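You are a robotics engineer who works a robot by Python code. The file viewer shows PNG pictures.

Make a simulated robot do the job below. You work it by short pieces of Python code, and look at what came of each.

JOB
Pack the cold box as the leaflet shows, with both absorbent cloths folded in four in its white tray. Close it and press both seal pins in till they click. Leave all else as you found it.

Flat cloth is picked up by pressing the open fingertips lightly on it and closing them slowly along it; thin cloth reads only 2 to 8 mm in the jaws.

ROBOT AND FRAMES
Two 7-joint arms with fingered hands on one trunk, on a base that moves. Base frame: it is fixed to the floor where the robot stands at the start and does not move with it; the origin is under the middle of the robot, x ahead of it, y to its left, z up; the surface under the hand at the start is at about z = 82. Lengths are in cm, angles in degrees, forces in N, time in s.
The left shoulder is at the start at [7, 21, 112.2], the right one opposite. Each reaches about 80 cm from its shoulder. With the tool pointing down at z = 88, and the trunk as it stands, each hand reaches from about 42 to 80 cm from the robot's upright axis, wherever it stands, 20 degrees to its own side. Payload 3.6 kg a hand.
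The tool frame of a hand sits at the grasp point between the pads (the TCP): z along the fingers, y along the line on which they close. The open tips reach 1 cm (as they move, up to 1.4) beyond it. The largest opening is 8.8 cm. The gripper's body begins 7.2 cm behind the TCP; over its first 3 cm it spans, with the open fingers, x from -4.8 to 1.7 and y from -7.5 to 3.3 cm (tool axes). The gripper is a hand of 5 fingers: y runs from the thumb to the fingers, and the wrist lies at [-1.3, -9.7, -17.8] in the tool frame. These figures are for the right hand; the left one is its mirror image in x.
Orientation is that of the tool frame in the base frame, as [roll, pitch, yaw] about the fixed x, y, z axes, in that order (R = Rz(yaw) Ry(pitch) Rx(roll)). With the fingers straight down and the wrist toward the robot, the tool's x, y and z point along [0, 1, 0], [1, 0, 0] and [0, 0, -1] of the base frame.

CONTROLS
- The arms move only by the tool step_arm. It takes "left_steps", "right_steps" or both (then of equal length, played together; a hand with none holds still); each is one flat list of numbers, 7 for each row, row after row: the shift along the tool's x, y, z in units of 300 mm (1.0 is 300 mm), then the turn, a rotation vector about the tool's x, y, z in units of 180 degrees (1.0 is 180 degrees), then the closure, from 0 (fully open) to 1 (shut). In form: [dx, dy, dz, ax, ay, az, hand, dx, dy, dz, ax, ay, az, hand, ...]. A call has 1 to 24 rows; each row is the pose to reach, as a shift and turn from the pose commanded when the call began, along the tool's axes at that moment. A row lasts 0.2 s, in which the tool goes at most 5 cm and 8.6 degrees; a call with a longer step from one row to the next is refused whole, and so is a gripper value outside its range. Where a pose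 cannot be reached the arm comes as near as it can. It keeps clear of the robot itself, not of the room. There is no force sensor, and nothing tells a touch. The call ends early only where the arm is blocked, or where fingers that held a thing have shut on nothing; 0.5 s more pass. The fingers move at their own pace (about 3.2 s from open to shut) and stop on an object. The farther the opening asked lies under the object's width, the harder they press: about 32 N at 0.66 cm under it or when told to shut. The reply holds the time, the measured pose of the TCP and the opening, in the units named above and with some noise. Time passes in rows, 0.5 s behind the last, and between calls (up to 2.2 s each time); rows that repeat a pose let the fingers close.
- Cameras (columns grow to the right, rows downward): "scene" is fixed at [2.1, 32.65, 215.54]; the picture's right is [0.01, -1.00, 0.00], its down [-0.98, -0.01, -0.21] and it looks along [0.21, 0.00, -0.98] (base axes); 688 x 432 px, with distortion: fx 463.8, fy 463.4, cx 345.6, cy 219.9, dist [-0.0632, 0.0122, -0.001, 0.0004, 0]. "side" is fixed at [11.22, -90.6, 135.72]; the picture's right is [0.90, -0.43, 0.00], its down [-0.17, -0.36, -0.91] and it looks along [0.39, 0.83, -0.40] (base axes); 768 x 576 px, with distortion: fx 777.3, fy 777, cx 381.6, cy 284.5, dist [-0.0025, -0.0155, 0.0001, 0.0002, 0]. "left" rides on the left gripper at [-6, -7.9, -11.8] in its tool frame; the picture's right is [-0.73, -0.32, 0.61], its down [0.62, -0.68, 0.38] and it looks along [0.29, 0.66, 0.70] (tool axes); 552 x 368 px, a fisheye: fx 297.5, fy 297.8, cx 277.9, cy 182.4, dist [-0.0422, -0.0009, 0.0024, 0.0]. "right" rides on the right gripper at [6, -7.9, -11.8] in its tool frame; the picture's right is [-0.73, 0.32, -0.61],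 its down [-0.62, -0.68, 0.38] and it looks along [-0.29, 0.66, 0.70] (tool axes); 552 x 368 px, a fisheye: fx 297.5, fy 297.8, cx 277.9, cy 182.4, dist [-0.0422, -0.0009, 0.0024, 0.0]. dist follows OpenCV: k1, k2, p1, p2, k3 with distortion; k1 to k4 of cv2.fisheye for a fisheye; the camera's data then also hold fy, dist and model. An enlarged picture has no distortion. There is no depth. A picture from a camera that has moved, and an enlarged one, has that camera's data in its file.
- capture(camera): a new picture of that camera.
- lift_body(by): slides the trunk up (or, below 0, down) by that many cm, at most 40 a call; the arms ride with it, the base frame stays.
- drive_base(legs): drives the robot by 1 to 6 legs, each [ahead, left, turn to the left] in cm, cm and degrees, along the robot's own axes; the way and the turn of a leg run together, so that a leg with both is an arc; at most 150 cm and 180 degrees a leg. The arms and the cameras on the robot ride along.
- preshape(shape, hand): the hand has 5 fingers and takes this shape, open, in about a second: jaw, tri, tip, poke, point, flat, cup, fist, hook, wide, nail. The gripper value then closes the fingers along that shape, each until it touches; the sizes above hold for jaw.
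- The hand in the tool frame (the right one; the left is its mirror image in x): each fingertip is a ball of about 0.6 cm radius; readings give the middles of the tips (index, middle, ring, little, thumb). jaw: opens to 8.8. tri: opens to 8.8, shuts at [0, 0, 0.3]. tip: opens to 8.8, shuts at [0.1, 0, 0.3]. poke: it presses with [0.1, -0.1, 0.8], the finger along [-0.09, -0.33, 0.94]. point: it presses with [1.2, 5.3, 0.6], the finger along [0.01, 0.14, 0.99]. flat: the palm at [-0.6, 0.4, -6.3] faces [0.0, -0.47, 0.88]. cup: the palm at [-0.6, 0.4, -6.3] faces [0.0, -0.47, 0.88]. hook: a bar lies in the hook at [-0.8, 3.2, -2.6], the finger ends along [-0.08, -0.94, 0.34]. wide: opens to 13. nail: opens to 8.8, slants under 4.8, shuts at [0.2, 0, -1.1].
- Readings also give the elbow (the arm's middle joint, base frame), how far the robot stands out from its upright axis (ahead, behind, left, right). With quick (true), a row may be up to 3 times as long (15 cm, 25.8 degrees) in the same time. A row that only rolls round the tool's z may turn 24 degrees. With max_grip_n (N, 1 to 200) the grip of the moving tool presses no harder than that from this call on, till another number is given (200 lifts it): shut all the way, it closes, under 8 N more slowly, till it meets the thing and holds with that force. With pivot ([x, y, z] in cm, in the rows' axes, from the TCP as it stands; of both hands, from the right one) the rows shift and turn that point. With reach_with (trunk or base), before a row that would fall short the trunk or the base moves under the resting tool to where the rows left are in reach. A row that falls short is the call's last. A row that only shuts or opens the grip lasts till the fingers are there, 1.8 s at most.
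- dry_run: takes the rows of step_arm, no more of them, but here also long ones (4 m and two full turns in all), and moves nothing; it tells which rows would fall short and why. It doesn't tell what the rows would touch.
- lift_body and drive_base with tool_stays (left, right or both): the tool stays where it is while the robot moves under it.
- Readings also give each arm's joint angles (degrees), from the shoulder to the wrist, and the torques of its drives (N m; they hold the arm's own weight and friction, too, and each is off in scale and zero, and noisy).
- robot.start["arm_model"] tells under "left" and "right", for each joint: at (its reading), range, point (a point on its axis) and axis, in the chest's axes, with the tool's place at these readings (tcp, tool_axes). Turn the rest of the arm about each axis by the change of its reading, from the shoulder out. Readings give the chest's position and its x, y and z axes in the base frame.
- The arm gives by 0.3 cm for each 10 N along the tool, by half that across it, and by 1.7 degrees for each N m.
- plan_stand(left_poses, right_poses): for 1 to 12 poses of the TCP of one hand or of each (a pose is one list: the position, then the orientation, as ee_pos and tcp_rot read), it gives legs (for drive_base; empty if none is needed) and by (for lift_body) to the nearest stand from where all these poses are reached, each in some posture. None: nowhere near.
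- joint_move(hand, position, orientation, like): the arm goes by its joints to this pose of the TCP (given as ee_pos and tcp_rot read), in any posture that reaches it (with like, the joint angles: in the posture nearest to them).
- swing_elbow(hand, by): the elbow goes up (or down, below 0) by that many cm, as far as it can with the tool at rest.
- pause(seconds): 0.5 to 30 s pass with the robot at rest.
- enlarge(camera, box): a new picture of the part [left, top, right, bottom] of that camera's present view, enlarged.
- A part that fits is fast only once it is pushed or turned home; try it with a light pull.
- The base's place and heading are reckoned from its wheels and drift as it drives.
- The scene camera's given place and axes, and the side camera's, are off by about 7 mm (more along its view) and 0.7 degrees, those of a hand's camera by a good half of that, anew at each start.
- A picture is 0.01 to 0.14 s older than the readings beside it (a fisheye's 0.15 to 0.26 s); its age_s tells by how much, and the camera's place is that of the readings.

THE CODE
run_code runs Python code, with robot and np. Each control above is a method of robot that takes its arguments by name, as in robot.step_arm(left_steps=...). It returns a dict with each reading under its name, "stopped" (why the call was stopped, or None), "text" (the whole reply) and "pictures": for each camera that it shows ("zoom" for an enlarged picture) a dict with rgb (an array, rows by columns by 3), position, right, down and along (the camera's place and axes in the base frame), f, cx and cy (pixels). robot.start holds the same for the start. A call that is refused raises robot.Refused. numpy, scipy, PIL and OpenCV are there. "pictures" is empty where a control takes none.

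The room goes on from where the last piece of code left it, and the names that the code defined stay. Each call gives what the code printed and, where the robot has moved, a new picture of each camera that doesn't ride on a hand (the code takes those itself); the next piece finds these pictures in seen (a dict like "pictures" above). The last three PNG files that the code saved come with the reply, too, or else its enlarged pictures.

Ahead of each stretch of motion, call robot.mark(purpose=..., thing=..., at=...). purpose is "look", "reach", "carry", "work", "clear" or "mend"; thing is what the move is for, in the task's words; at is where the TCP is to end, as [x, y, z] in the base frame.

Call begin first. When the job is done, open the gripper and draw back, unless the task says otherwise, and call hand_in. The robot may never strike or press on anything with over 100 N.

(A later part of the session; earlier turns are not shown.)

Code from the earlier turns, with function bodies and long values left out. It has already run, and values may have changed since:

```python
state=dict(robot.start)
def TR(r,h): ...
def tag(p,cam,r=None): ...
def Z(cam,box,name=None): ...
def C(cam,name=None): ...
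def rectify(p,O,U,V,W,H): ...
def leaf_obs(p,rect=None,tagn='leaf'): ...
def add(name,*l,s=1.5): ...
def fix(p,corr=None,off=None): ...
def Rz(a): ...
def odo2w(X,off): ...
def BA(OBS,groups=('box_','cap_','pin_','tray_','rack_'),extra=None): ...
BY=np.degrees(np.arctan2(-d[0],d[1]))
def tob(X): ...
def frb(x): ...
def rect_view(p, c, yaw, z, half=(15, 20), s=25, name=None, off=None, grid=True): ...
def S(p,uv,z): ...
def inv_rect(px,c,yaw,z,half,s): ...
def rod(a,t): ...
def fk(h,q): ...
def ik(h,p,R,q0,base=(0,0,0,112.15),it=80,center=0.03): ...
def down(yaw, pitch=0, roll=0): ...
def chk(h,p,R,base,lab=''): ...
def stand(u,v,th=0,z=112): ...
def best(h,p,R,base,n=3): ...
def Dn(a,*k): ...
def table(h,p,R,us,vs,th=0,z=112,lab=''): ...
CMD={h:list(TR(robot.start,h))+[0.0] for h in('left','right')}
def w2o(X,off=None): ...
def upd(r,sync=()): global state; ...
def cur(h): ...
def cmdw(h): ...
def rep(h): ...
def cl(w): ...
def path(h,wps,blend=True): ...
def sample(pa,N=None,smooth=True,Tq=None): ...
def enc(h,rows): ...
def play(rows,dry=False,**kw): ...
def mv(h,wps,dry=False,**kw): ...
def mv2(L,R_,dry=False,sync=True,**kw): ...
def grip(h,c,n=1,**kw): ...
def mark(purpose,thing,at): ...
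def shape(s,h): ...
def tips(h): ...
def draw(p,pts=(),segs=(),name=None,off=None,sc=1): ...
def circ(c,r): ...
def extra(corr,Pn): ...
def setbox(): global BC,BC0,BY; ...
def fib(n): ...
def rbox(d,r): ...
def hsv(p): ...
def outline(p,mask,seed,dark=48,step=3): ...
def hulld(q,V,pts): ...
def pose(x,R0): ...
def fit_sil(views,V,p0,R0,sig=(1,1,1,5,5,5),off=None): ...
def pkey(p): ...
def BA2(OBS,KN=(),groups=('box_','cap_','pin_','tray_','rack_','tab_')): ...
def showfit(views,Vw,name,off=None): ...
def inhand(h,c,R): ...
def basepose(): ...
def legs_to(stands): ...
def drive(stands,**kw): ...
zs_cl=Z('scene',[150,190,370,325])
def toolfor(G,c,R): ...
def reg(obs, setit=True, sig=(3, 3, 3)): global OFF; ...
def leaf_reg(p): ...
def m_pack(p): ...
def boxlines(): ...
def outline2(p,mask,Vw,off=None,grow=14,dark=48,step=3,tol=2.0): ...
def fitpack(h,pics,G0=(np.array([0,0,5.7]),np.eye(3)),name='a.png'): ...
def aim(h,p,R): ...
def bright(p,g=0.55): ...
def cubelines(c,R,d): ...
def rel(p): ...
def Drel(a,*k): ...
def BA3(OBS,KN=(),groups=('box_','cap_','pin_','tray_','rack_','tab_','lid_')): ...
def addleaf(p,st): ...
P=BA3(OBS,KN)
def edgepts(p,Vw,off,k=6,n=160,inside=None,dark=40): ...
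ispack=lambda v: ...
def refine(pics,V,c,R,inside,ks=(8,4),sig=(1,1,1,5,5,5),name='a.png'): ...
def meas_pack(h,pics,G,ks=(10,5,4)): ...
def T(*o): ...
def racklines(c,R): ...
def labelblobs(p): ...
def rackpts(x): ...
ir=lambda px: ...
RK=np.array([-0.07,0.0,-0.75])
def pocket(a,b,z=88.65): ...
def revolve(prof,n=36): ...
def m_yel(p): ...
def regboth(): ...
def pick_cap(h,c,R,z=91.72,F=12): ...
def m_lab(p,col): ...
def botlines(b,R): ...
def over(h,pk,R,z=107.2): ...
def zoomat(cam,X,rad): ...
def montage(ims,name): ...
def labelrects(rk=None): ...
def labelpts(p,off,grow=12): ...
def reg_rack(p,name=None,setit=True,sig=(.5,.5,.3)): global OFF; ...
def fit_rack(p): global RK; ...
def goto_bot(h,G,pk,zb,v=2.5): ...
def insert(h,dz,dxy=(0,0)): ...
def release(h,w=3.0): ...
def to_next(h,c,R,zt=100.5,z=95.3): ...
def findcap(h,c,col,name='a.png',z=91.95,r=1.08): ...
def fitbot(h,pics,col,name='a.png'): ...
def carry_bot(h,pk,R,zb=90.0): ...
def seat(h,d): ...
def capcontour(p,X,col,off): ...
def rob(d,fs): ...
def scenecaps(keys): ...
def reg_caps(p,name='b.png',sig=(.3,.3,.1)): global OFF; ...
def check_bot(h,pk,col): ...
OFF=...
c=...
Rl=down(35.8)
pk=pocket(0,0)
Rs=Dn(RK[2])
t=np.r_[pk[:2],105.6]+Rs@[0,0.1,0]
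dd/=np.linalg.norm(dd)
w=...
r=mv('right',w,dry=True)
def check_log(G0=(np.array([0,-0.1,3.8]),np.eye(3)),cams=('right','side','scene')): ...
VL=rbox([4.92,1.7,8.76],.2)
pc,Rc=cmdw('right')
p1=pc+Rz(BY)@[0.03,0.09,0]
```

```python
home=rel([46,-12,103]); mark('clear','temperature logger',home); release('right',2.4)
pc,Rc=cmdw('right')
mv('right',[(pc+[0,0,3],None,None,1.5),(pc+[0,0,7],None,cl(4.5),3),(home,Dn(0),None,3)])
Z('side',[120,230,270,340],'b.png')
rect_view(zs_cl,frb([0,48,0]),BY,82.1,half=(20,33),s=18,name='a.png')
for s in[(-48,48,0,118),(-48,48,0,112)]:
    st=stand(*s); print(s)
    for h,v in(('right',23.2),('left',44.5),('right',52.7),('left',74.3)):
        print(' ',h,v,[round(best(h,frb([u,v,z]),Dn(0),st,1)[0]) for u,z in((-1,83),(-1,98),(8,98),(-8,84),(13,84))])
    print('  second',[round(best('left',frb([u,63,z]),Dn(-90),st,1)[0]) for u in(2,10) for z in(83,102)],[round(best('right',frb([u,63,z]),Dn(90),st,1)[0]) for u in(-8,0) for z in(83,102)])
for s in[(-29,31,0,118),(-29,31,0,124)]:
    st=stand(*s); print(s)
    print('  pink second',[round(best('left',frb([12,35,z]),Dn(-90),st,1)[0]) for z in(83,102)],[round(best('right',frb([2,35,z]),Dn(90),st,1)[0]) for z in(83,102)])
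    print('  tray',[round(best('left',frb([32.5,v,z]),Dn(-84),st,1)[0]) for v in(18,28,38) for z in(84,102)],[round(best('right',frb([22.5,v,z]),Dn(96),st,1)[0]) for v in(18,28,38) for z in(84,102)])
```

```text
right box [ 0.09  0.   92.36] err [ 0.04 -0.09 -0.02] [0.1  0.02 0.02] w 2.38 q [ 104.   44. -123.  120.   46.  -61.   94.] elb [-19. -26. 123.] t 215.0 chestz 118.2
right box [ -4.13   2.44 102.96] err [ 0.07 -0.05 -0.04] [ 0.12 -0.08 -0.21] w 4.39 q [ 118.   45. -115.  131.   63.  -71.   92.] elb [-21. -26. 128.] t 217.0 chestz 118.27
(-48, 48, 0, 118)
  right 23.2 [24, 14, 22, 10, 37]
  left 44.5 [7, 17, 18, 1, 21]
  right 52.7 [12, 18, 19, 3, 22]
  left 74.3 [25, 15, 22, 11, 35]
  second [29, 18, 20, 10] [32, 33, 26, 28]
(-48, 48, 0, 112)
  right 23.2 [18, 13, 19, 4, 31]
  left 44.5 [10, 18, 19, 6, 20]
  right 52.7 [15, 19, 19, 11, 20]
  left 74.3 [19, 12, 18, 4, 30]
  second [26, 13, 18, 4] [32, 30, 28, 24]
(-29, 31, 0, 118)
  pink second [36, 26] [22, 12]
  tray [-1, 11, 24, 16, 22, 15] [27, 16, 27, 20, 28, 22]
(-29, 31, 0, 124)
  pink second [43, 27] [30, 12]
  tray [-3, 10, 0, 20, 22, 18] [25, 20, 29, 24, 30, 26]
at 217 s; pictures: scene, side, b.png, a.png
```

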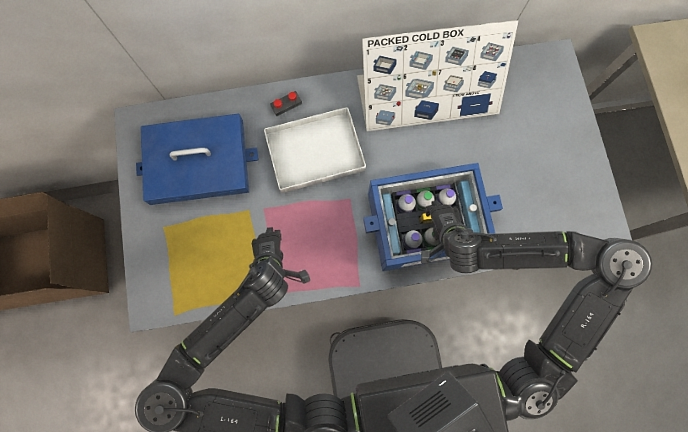

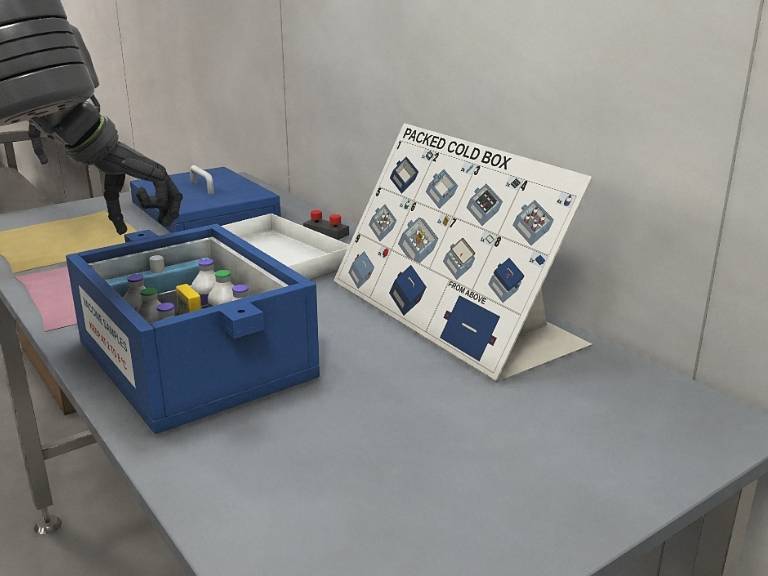

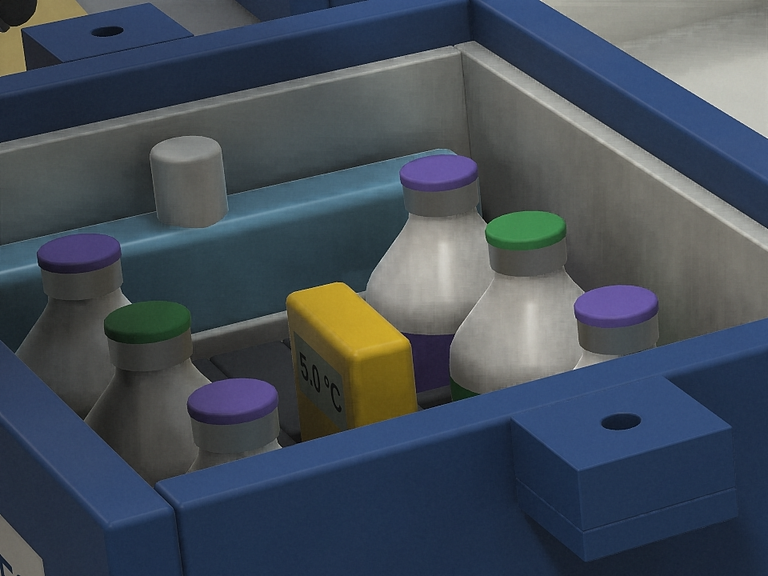

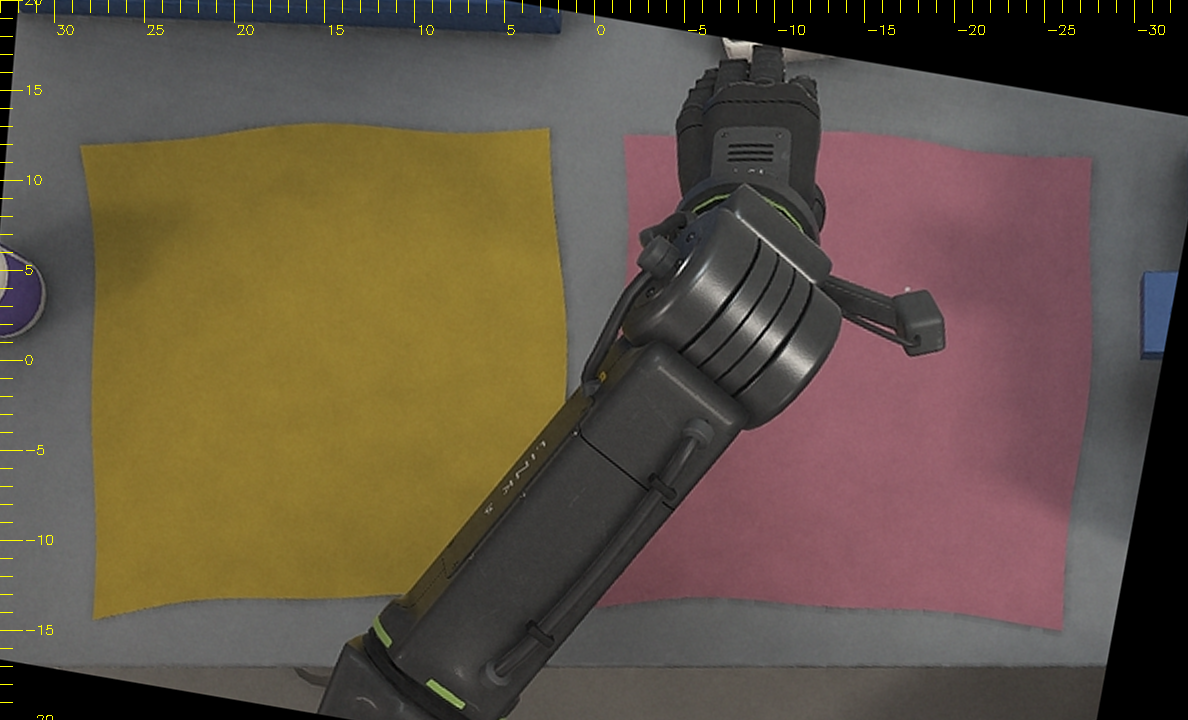

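```python
YL=np.array([-1.15,73.6]); YR=np.array([-0.33,51.8]); ya=np.degrees(np.arctan2(-(YL-YR)[0],(YL-YR)[1])); print(ya)
mark('reach','yellow cloth',frb([YR[0],YR[1],83]))
r=drive([(-50,49,0)])
o=regboth(); reg([x for x in o if x[0]['cam']=='right'],setit=False); reg(o)
Rc_=Dn(ya)
wl=[(frb([YL[0],YL[1],86]),Rc_,cl(4.6),3.5)]; wr=[(frb([YR[0],YR[1],86]),Rc_,cl(4.6),3.5)]
r=mv2(wl,wr,dry=True)
if 'every row' in r['text']: mv2(wl,wr)
print(state['left_fingertips'],state['right_fingertips'])
l1=C('left'); r1=C('right')
YC=frb([[11.9,76.5,82.1],[12.8,50.5,82.1],[-13.3,49.8,82.1],[-14.4,75.8,82.1],[11.9,76.5,82.1]])
montage([draw(p,[],[YC],off=OFF) for p in(l1,r1)],'a.png')
```

```text
2.154146790054584
legs [[ 0.04 34.25  0.31]]
base [-50.97  49.42] 0.292881414496172 [52.0, 27.0, 57.0, 48.0]
left box [ -4.24  76.57 103.99] err [0. 0. 0.] [0. 0. 0.] w 3.74 q [ 126.   73. -122.  131.   67.  -66.   63.] elb [-33.  99. 124.] t 219.2 chestz 118.27
right box [ -4.1   37.52 102.99] err [0. 0. 0.] [0. 0. 0.] w 4.39 q [ 118.   45. -115.  131.   63.  -71.   91.] elb [-21.   9. 128.] t 219.2 chestz 118.27
leaf 98 2
left no leaflet the box must be [left, top, right, bottom]
OFF [-0.65 -1.06 -0.88] nuis [ 0.   -0.   -0.    0.    0.01 -0.  ] res [0.  0.1]
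OFF [-0.65 -1.06 -0.88] nuis [ 0.   -0.   -0.    0.    0.01 -0.  ] res [0.  0.1]
8 rows; every row is in reach
left fingertips at the last pose, as now bent (base frame): [[17.0, 81.3, 85.7], [16.7, 82.8, 85.8], [13.2, 83.4, 90.6], [12.9, 84.3, 91.2], [11.8, 80.9, 85.7]]
right fingertips at the last pose, as now bent (base frame): [[21.9, 61.8, 85.7], [22.4, 60.4, 85.7], [19.3, 58.2, 90.7], [19.4, 57.2, 91.2], [16.6, 59.7, 85.7]]
left box [-1.15 73.41 86.02] err [ 0.04 -0.18  0.02] [ 0.02 -0.1  -0.34] w 4.5 q [  93.   62. -122.  121.   33.  -54.   87.] elb [-26.  96. 117.] t 221.3 chestz 118.01
right box [-0.34 51.69 86.  ] err [ 0.01 -0.11  0.  ] [-0.    0.    0.06] w 4.54 q [  92.   12. -119.  103.   45.  -68.  108.] elb [-12.  25. 118.] t 221.3 chestz 118.01
[[-0.81, 2.79, 0.25], [0.72, 2.93, 0.21], [2.18, -0.53, -4.62], [3.07, -0.77, -5.12], [0.05, -2.97, 0.29]] [[0.81, 2.8, 0.28], [-0.74, 2.88, 0.27], [-2.06, -0.63, -4.78], [-3.14, -0.7, -5.16], [0.0, -3.06, 0.26]]
at 221 s; pictures: scene, side, a.png
```

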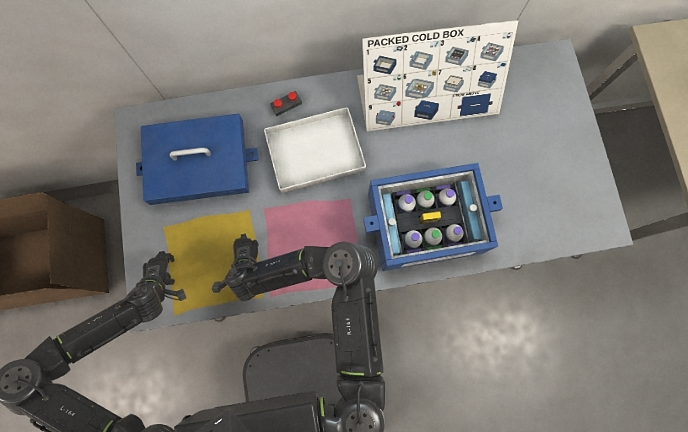

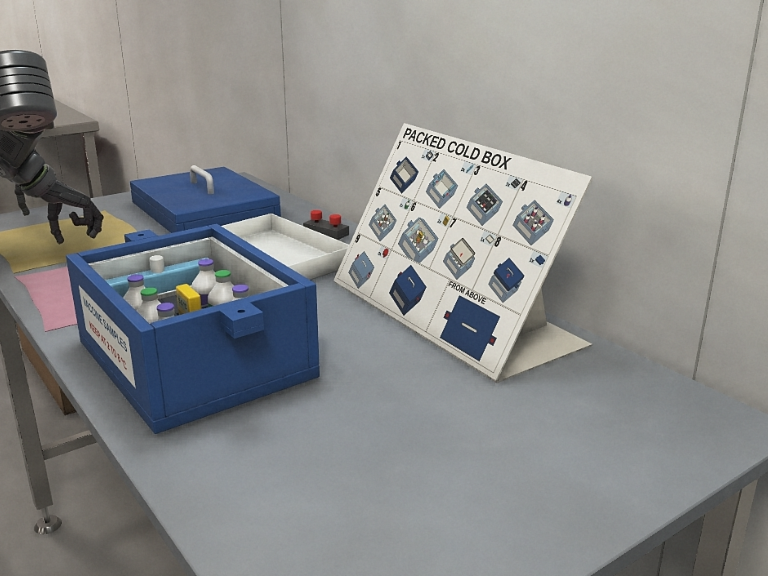

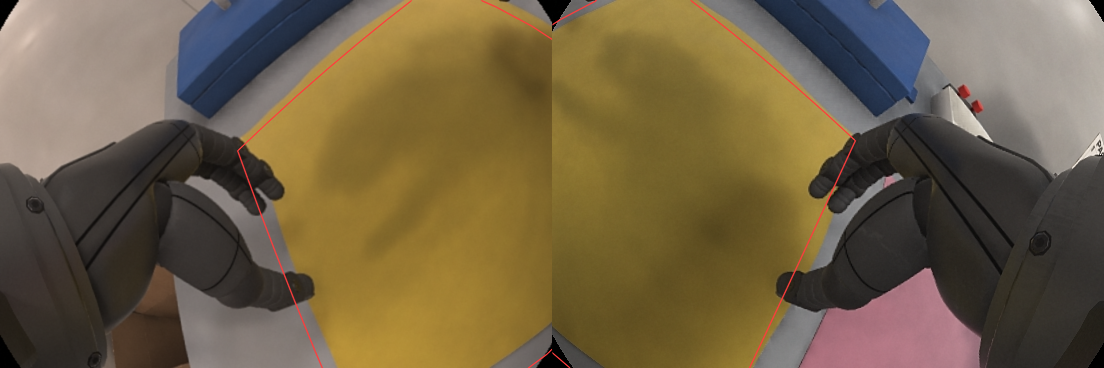

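```python
l1=Z('left',[160,0,360,200]); r1=Z('right',[240,0,460,200])
LB=[np.r_[P[k][:2],82.0] for k in('lid_NL','lid_NR')]
montage([draw(bright(p,.7),[P['lid_NL'],P['lid_NR'],P['pin_L'],P['pin_R'],P['tray_NL'],P['tab_yelFR'],YC[0]]+LB,[],off=OFF,sc=1.4) for p in(l1,r1)],'a.png')
```

```text
at 221 s; pictures: a.png
```

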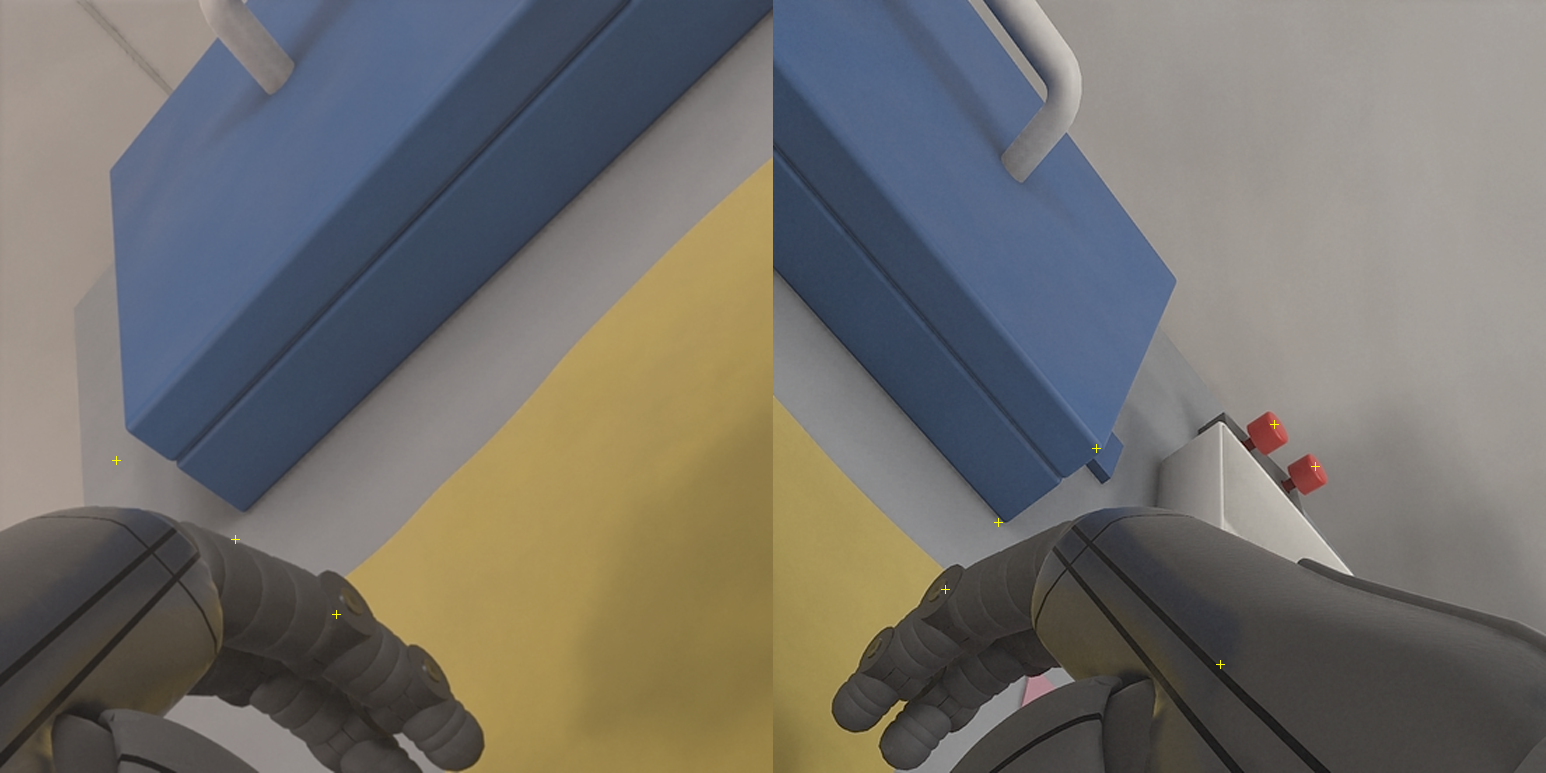

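```python
A=lambda x,y:(np.array([x,y])+.5)/1.4-.5; B=lambda x,y:(np.array([x-773,y])+.5)/1.4-.5
ob=[(l1,P['lid_NL'],A(125,429),2),(l1,LB[0],A(247,512),2),(l1,P['lid_FL'],A(110,172),2),(r1,P['lid_NR'],B(1101,448),2),(r1,LB[1],B(1005,522),2),(r1,P['lid_FR'],B(1177,282),2),(r1,P['tray_FL'],B(1222,422),3)]
reg(ob[:3],setit=False,sig=(3,3,1)); reg(ob[3:],setit=False,sig=(3,3,1)); reg(ob)
for h in('left','right'): rep(h)
s1=Z('scene',[140,225,290,320]); draw(bright(s1,.7),np.r_[odo2w(tips('left'),OFF)[[0,1,4]],odo2w(tips('right'),OFF)[[0,1,4]]],[],'a.png',sc=1.8);
```

```text
OFF [-0.5  -0.33 -0.15] nuis [ 0.02  0.01  0.02 -0.08  0.07  0.01] res [1.7 1.9 2.1]
OFF [-0.42 -0.86 -0.19] nuis [-0.    0.    0.   -0.01 -0.02 -0.01] res [0.9 0.4 1.1 0.5]
OFF [-0.2  -0.61  0.1 ] nuis [ 0.01  0.07 -0.02 -0.19  0.03  0.01] res [1.8 5.  1.4 3.2 1.8 1.3 1.8]
left box [-1.91 73.57 86.02] err [ 0.04 -0.18  0.02] [ 0.02 -0.1  -0.34] w 4.5 q [  93.   62. -122.  121.   33.  -54.   87.] elb [-26.  96. 117.] t 221.3 chestz 118.01
right box [-0.73 51.87 86.  ] err [ 0.01 -0.11  0.  ] [-0.    0.    0.06] w 4.54 q [  92.   12. -119.  103.   45.  -68.  108.] elb [-12.  25. 118.] t 221.3 chestz 118.01
at 221 s; pictures: a.png
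```

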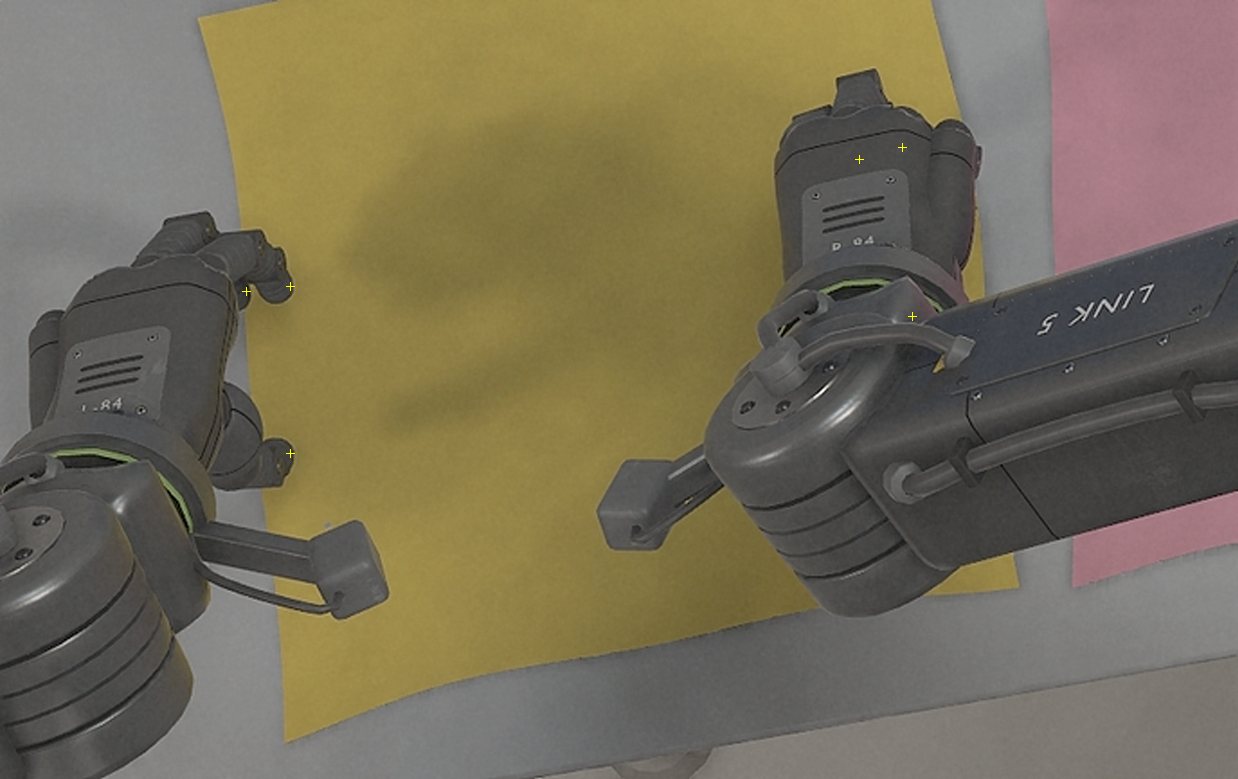

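```python
OFF=np.array([-0.46,-0.6,-0.17])
pl,Rl=aim('left',frb([YL[0],YL[1]-0.25,82.9]),Dn(ya)); pr,Rr=aim('right',frb([YR[0],YR[1]+0.25,82.9]),Dn(ya))
mv2([(pl+[0,0,0.8],Rl,None,1.2),(pl,Rl,None,0.4)],[(pr+[0,0,0.8],Rr,None,1.2),(pr,Rr,None,0.4)])
for h in('left','right'): print(state[h+'_fingertips'],state[h+'_joint torques'])
l1=Z('left',[190,130,400,340]); r1=Z('right',[152,130,362,340]); montage([l1['rgb'],r1['rgb']],'a.png'); Z('side',[0,170,160,290],'b.png');
```

```text
left box [-1.16 73.37 83.06] err [ 0.02 -0.17  0.18] [ 0.07 -0.29  0.04] w 4.54 q [  88.   58. -122.  116.   29.  -52.   90.] elb [-25.  95. 116.] t 223.0 chestz 118.03
right box [-0.3  52.   83.02] err [ 0.05 -0.15  0.12] [-0.08 -0.12 -0.16] w 4.54 q [  88.   10. -120.   99.   42.  -67.  109.] elb [-12.  26. 116.] t 223.0 chestz 118.03
[[-0.81, 2.79, 0.25], [0.72, 2.93, 0.21], [2.18, -0.53, -4.62], [3.07, -0.77, -5.12], [0.05, -2.97, 0.29]] [8.64, -0.05, 4.32, 1.08, -0.08, -0.02, -0.08]
[[0.81, 2.8, 0.28], [-0.74, 2.88, 0.27], [-2.06, -0.63, -4.78], [-3.14, -0.7, -5.16], [0.0, -3.06, 0.26]] [11.42, -0.23, 5.35, 0.29, -0.12, -0.12, -0.02]
at 223 s; pictures: scene, side, a.png, b.png
```

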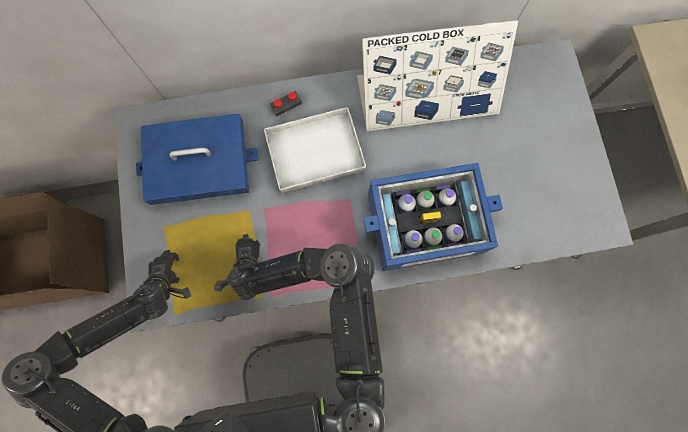

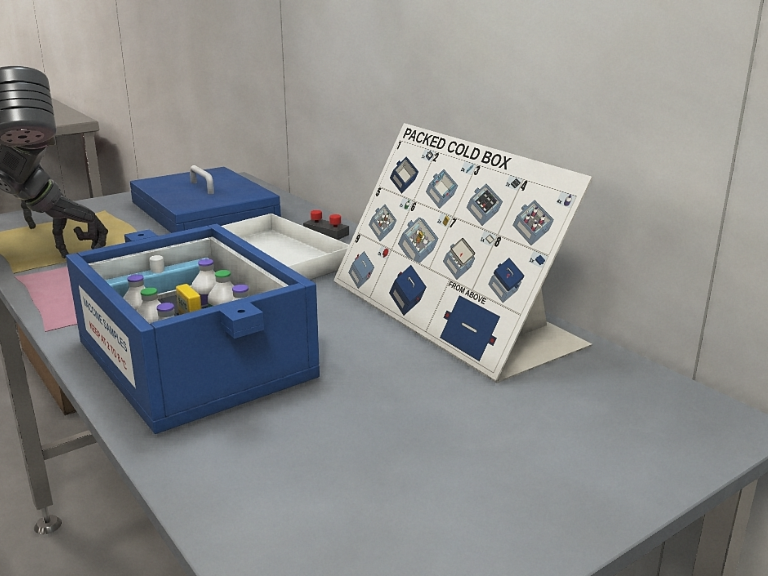

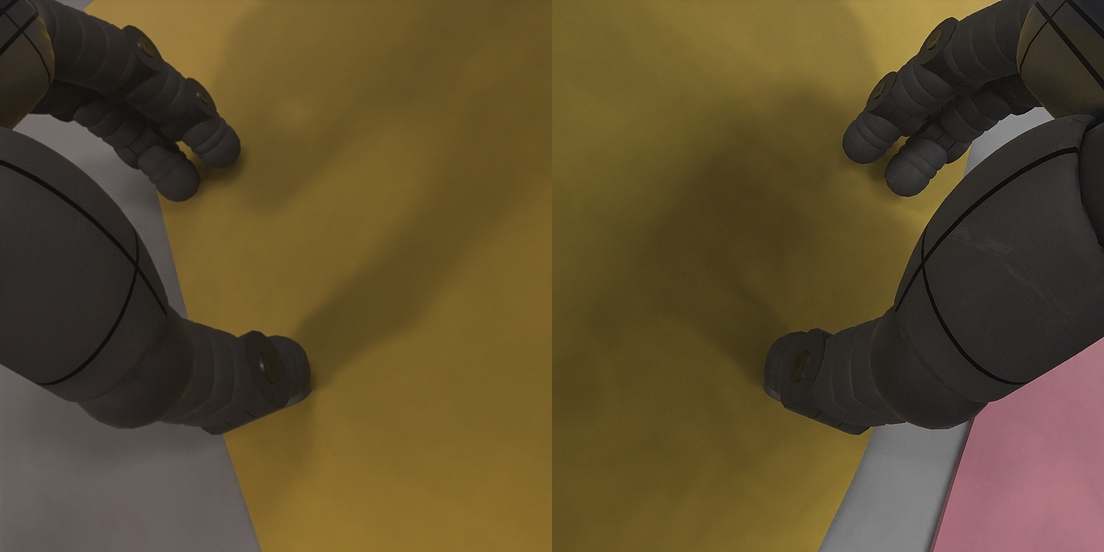

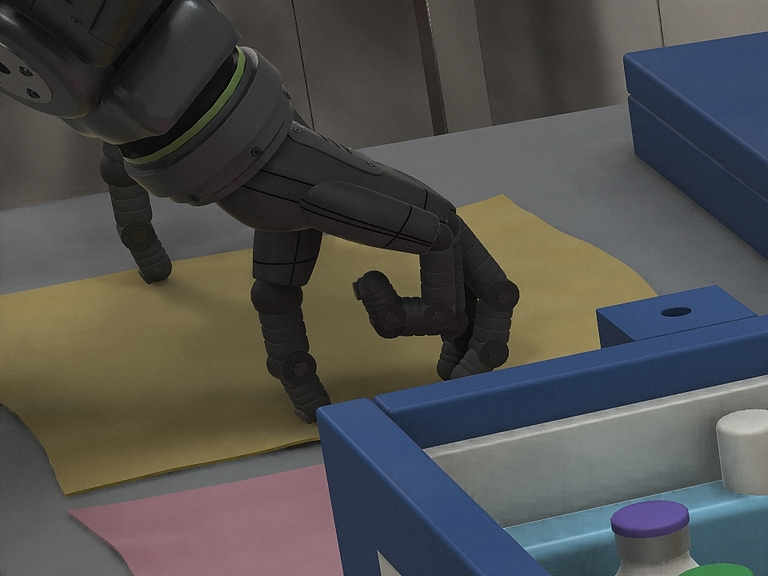

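```python
def slowclose(hs,n=9,F=20,hold=3):
    rows={h:[(CMD[h][0],CMD[h][1],CMD[h][2]+(1-CMD[h][2])*min(1,(k+1)/n)) for k in range(n+hold)] for h in hs}
    r=play(rows,max_grip_n=F)
    for h in hs: print(h,np.array(state[h+'_fingertips'])[[0,1,4]].tolist())
    return r
def handviews(name='a.png',big=False):
    l1=Z('left',[150,60,500,368] if big else [190,130,400,340]); r1=Z('right',[52,60,402,368] if big else [152,130,362,340]); montage([bright(l1,.75)['rgb'],bright(r1,.75)['rgb']],name)
slowclose(['left','right'])
handviews(); Z('side',[0,170,160,290],'b.png'); Z('scene',[140,195,290,320],'c.png');
```

```text
left box [-1.13 73.38 82.96] err [ 0.05 -0.15  0.08] [ 0.05 -0.19  0.04] w 0.29 q [  88.   58. -122.  116.   29.  -52.   90.] elb [-25.  95. 116.] t 227.1 chestz 118.02
right box [-0.29 52.01 83.07] err [ 0.06 -0.14  0.17] [-0.    0.   -0.16] w 0.0 q [  88.   10. -120.   99.   42.  -66.  109.] elb [-12.  26. 116.] t 227.1 chestz 118.02
left [[-0.76, 0.63, 0.17], [0.91, 0.17, 0.03], [-0.13, 0.67, -0.26]]
right [[0.8, 0.52, 0.37], [-0.74, -0.03, 0.3], [0.13, -0.03, 0.19]]
at 228 s; pictures: scene, side, a.png, b.png, c.png
```

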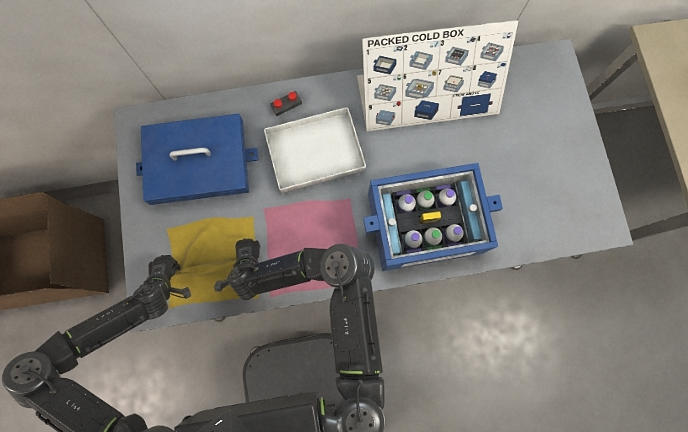

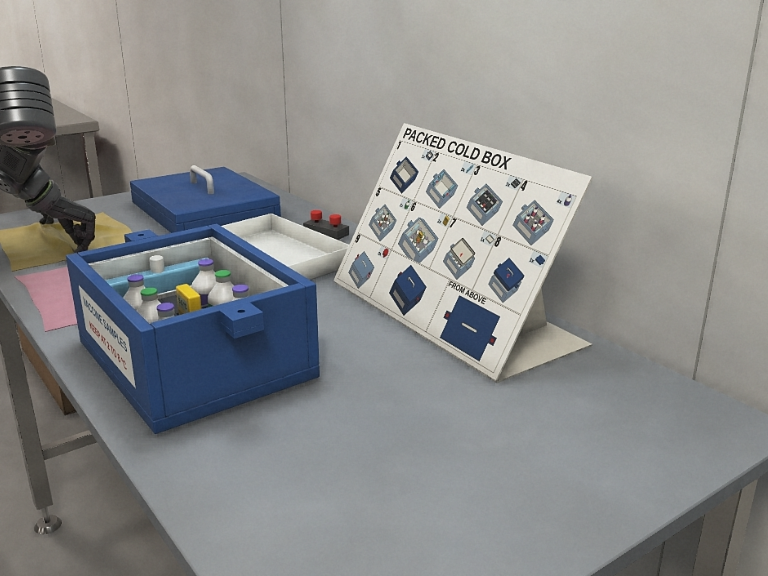

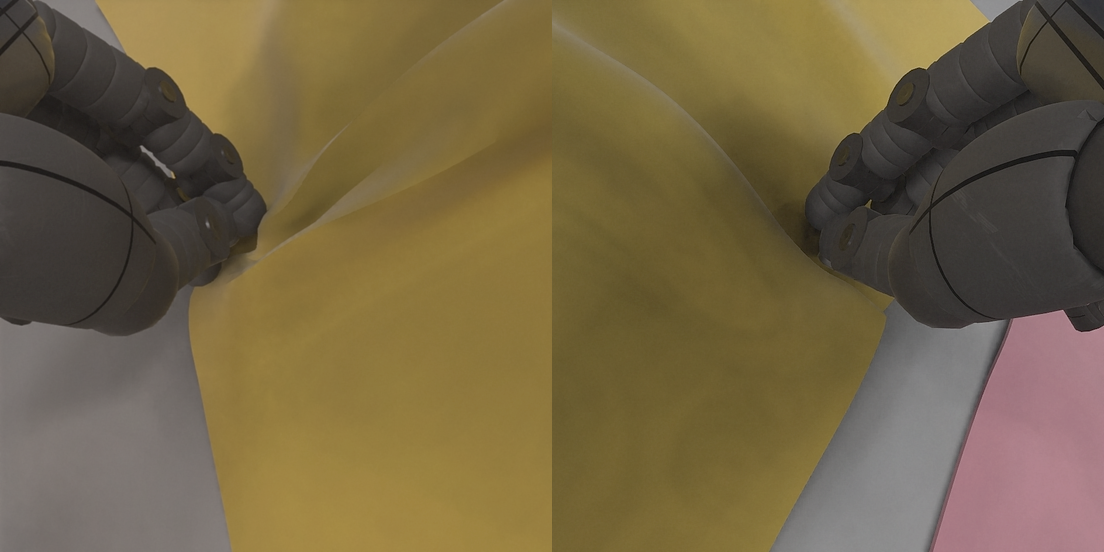

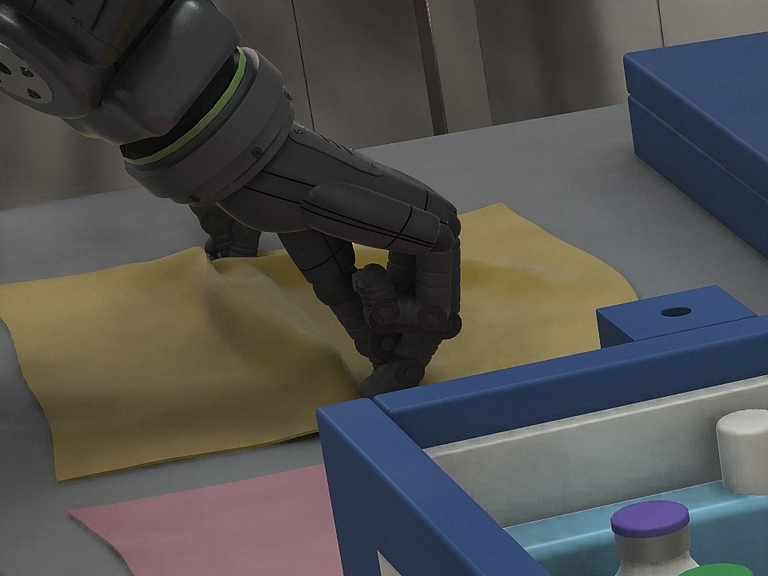

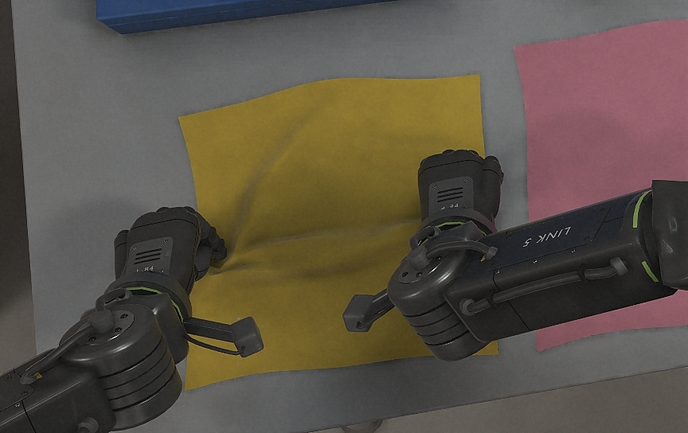

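```python
mark('work','yellow cloth',frb([YR[0]+12,YR[1],84]))
pl,_=cmdw('left'); pr,_=cmdw('right')
mv2([(pl+[0,0,4],None,None,1.0)],[(pr+[0,0,4],None,None,1.0)])
for h in('left','right'): print(h,np.array(state[h+'_fingertips'])[[0,1,4]].tolist())
handviews(); Z('side',[0,150,160,270],'b.png'); Z('scene',[140,195,290,320],'c.png');
```

```text
STOPPED: stopped in row 1 (left hand): the held thing left the tool; the commanded pose is now the measured one
time_s: 229.1
left_ee_pos: [14.97, 81.36, 83.31]
left_tcp_rot: [179.9, 0.0, 103.2]
left_width: 0.0
left_shape: tri
left_fingertips: [[-0.78, -0.06, 0.26], [0.87, -0.73, -0.03], [2.12, -0.51, -5.43], [3.07, -0.48, -5.92], [-0.06, 0.87, 0.02]]
left_joint angles: [88.2, 58.8, -121.5, 116.7, 29.2, -52.6, 89.4]
left_joint torques: [9.91, 0.81, 5.42, 1.37, -0.36, -0.09, -0.07]
left_elbow: [-12.9, 98.2, 115.9]
right_ee_pos: [19.75, 60.5, 83.24]
right_tcp_rot: [-179.9, 0.1, 102.6]
right_width: 0.0
right_shape: tri
right_fingertips: [[0.88, 0.09, 0.27], [-0.88, -0.81, -0.01], [-2.16, -0.4, -5.53], [-3.1, -0.57, -5.84], [0.15, 0.75, -0.01]]
right_joint angles: [88.6, 10.4, -119.9, 99.5, 41.9, -66.8, 108.6]
right_joint torques: [13.88, 0.9, 6.48, 0.27, -0.43, -0.3, 0.02]
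right_elbow: [12.9, 31.8, 115.8]
left joints allow a turn about the tool's z of: [40.0, -120.0]
right joints allow a turn about the tool's z of: [80.0, -60.0]
trunk travel left (down, up): [-71.6, 22.4]
robot x, y, heading: [-29.14, 47.95, 11.2]
stands out: [54.0, 27.0, 54.0, 30.0]
chest position: [-28.28, 48.46, 118.01]
chest axes: [[0.9817, 0.1905, -0.003], [-0.1905, 0.9817, -0.0011], [0.0027, 0.0017, 1.0]]
stopped in row 1 (left hand): the held thing left the tool; the commanded pose is now the measured one
left box [-1.17 73.38 83.31] err [0. 0. 0.] [0. 0. 0.] w 0.0 q [  88.   59. -122.  117.   29.  -53.   89.] elb [-25.  95. 116.] t 229.1 chestz 118.01
right box [-0.33 52.   83.24] err [0. 0. 0.] [0. 0. 0.] w 0.0 q [  89.   10. -120.  100.   42.  -67.  109.] elb [-12.  25. 116.] t 229.1 chestz 118.01
left [[-0.78, -0.06, 0.26], [0.87, -0.73, -0.03], [-0.06, 0.87, 0.02]]
right [[0.88, 0.09, 0.27], [-0.88, -0.81, -0.01], [0.15, 0.75, -0.01]]
at 231 s; pictures: scene, side, a.png, b.png, c.png
```

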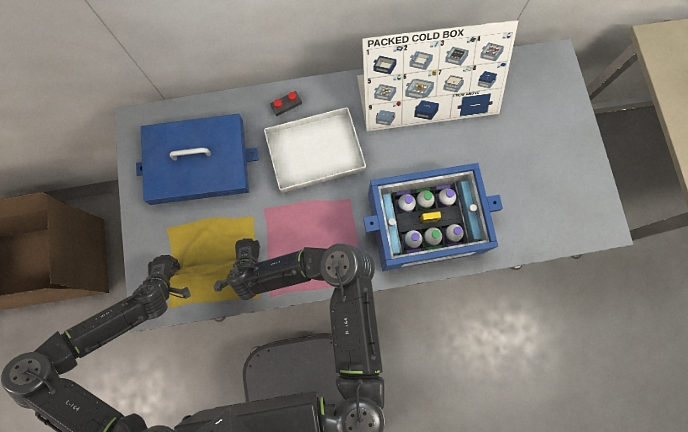

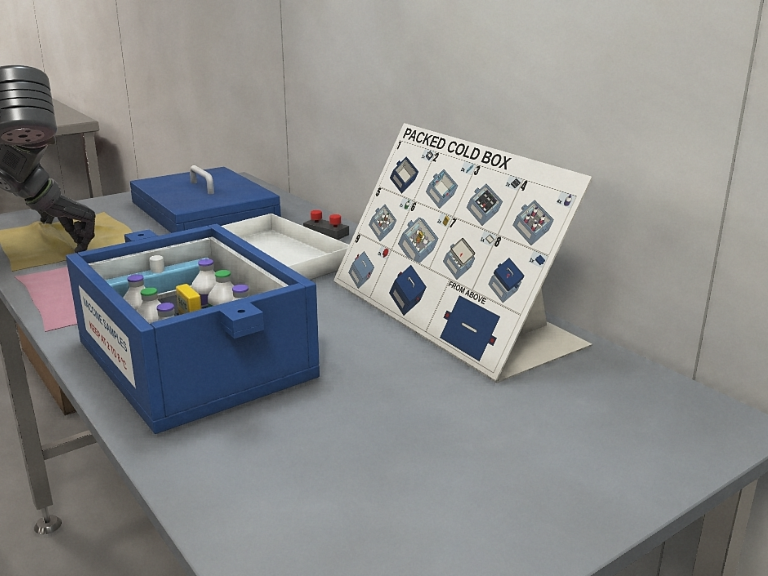

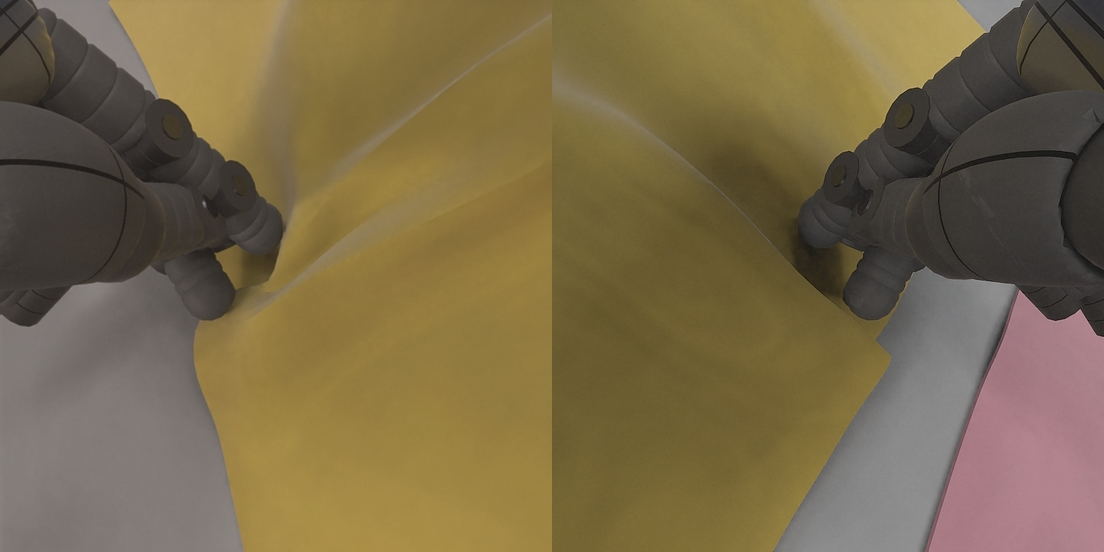

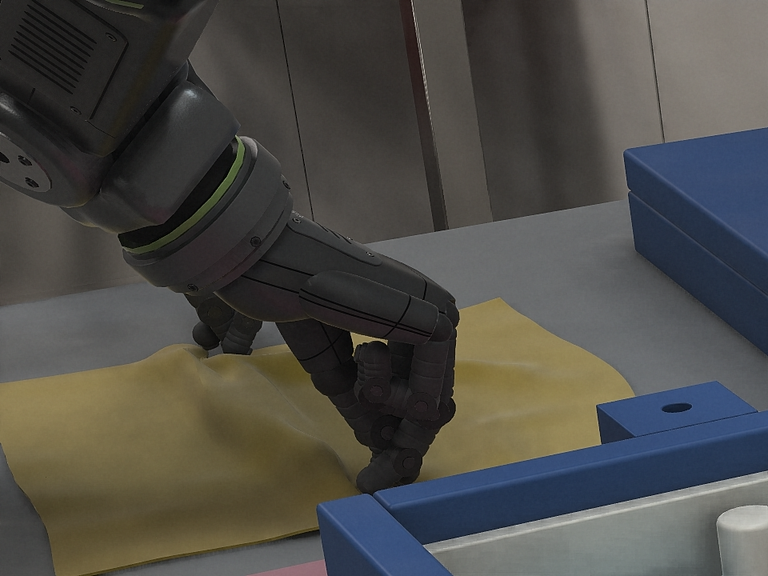

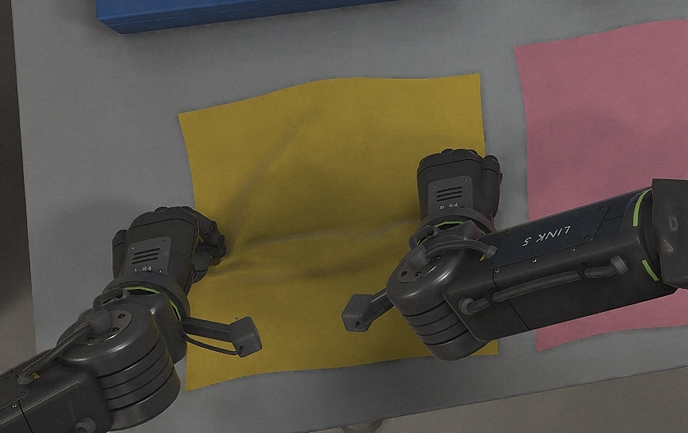

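```python
mark('mend','yellow cloth',frb([YR[0],YR[1],83]))
pl,_=cmdw('left'); pr,_=cmdw('right')
mv2([(pl+[0,0,3],None,cl(3),1.5)],[(pr+[0,0,3],None,cl(3),1.5)])
shape('jaw','left'); shape('jaw','right')
handviews(big=True); Z('side',[0,150,160,290],'b.png'); s1=Z('scene',[140,195,290,320]); rect_view(s1,frb([0,63,0]),BY,82.2,half=(18,20),s=22,name='c.png');
```

```text
left box [-1.14 73.29 86.31] err [ 0.04 -0.08 -0.  ] [ 0. -0.  0.] w 2.95 q [  92.   61. -120.  120.   34.  -55.   86.] elb [-26.  96. 117.] t 232.4 chestz 118.01
right box [-0.34 52.01 86.28] err [-0.01  0.01  0.04] [0. 0. 0.] w 3.06 q [  92.   12. -118.  102.   45.  -69.  107.] elb [-12.  25. 118.] t 232.4 chestz 118.01
left jaw [[-0.53, 4.72, 0.38], [1.0, 4.8, 0.27], [2.44, 4.43, 0.27], [3.57, 3.78, -1.21], [0.01, -5.02, 0.12]] 8.06
right jaw [[0.52, 4.84, 0.15], [-1.05, 4.92, 0.37], [-2.3, 4.41, 0.12], [-3.71, 3.78, -1.21], [0.0, -4.94, 0.19]] 8.32
at 235 s; pictures: scene, side, a.png, b.png, c.png
```

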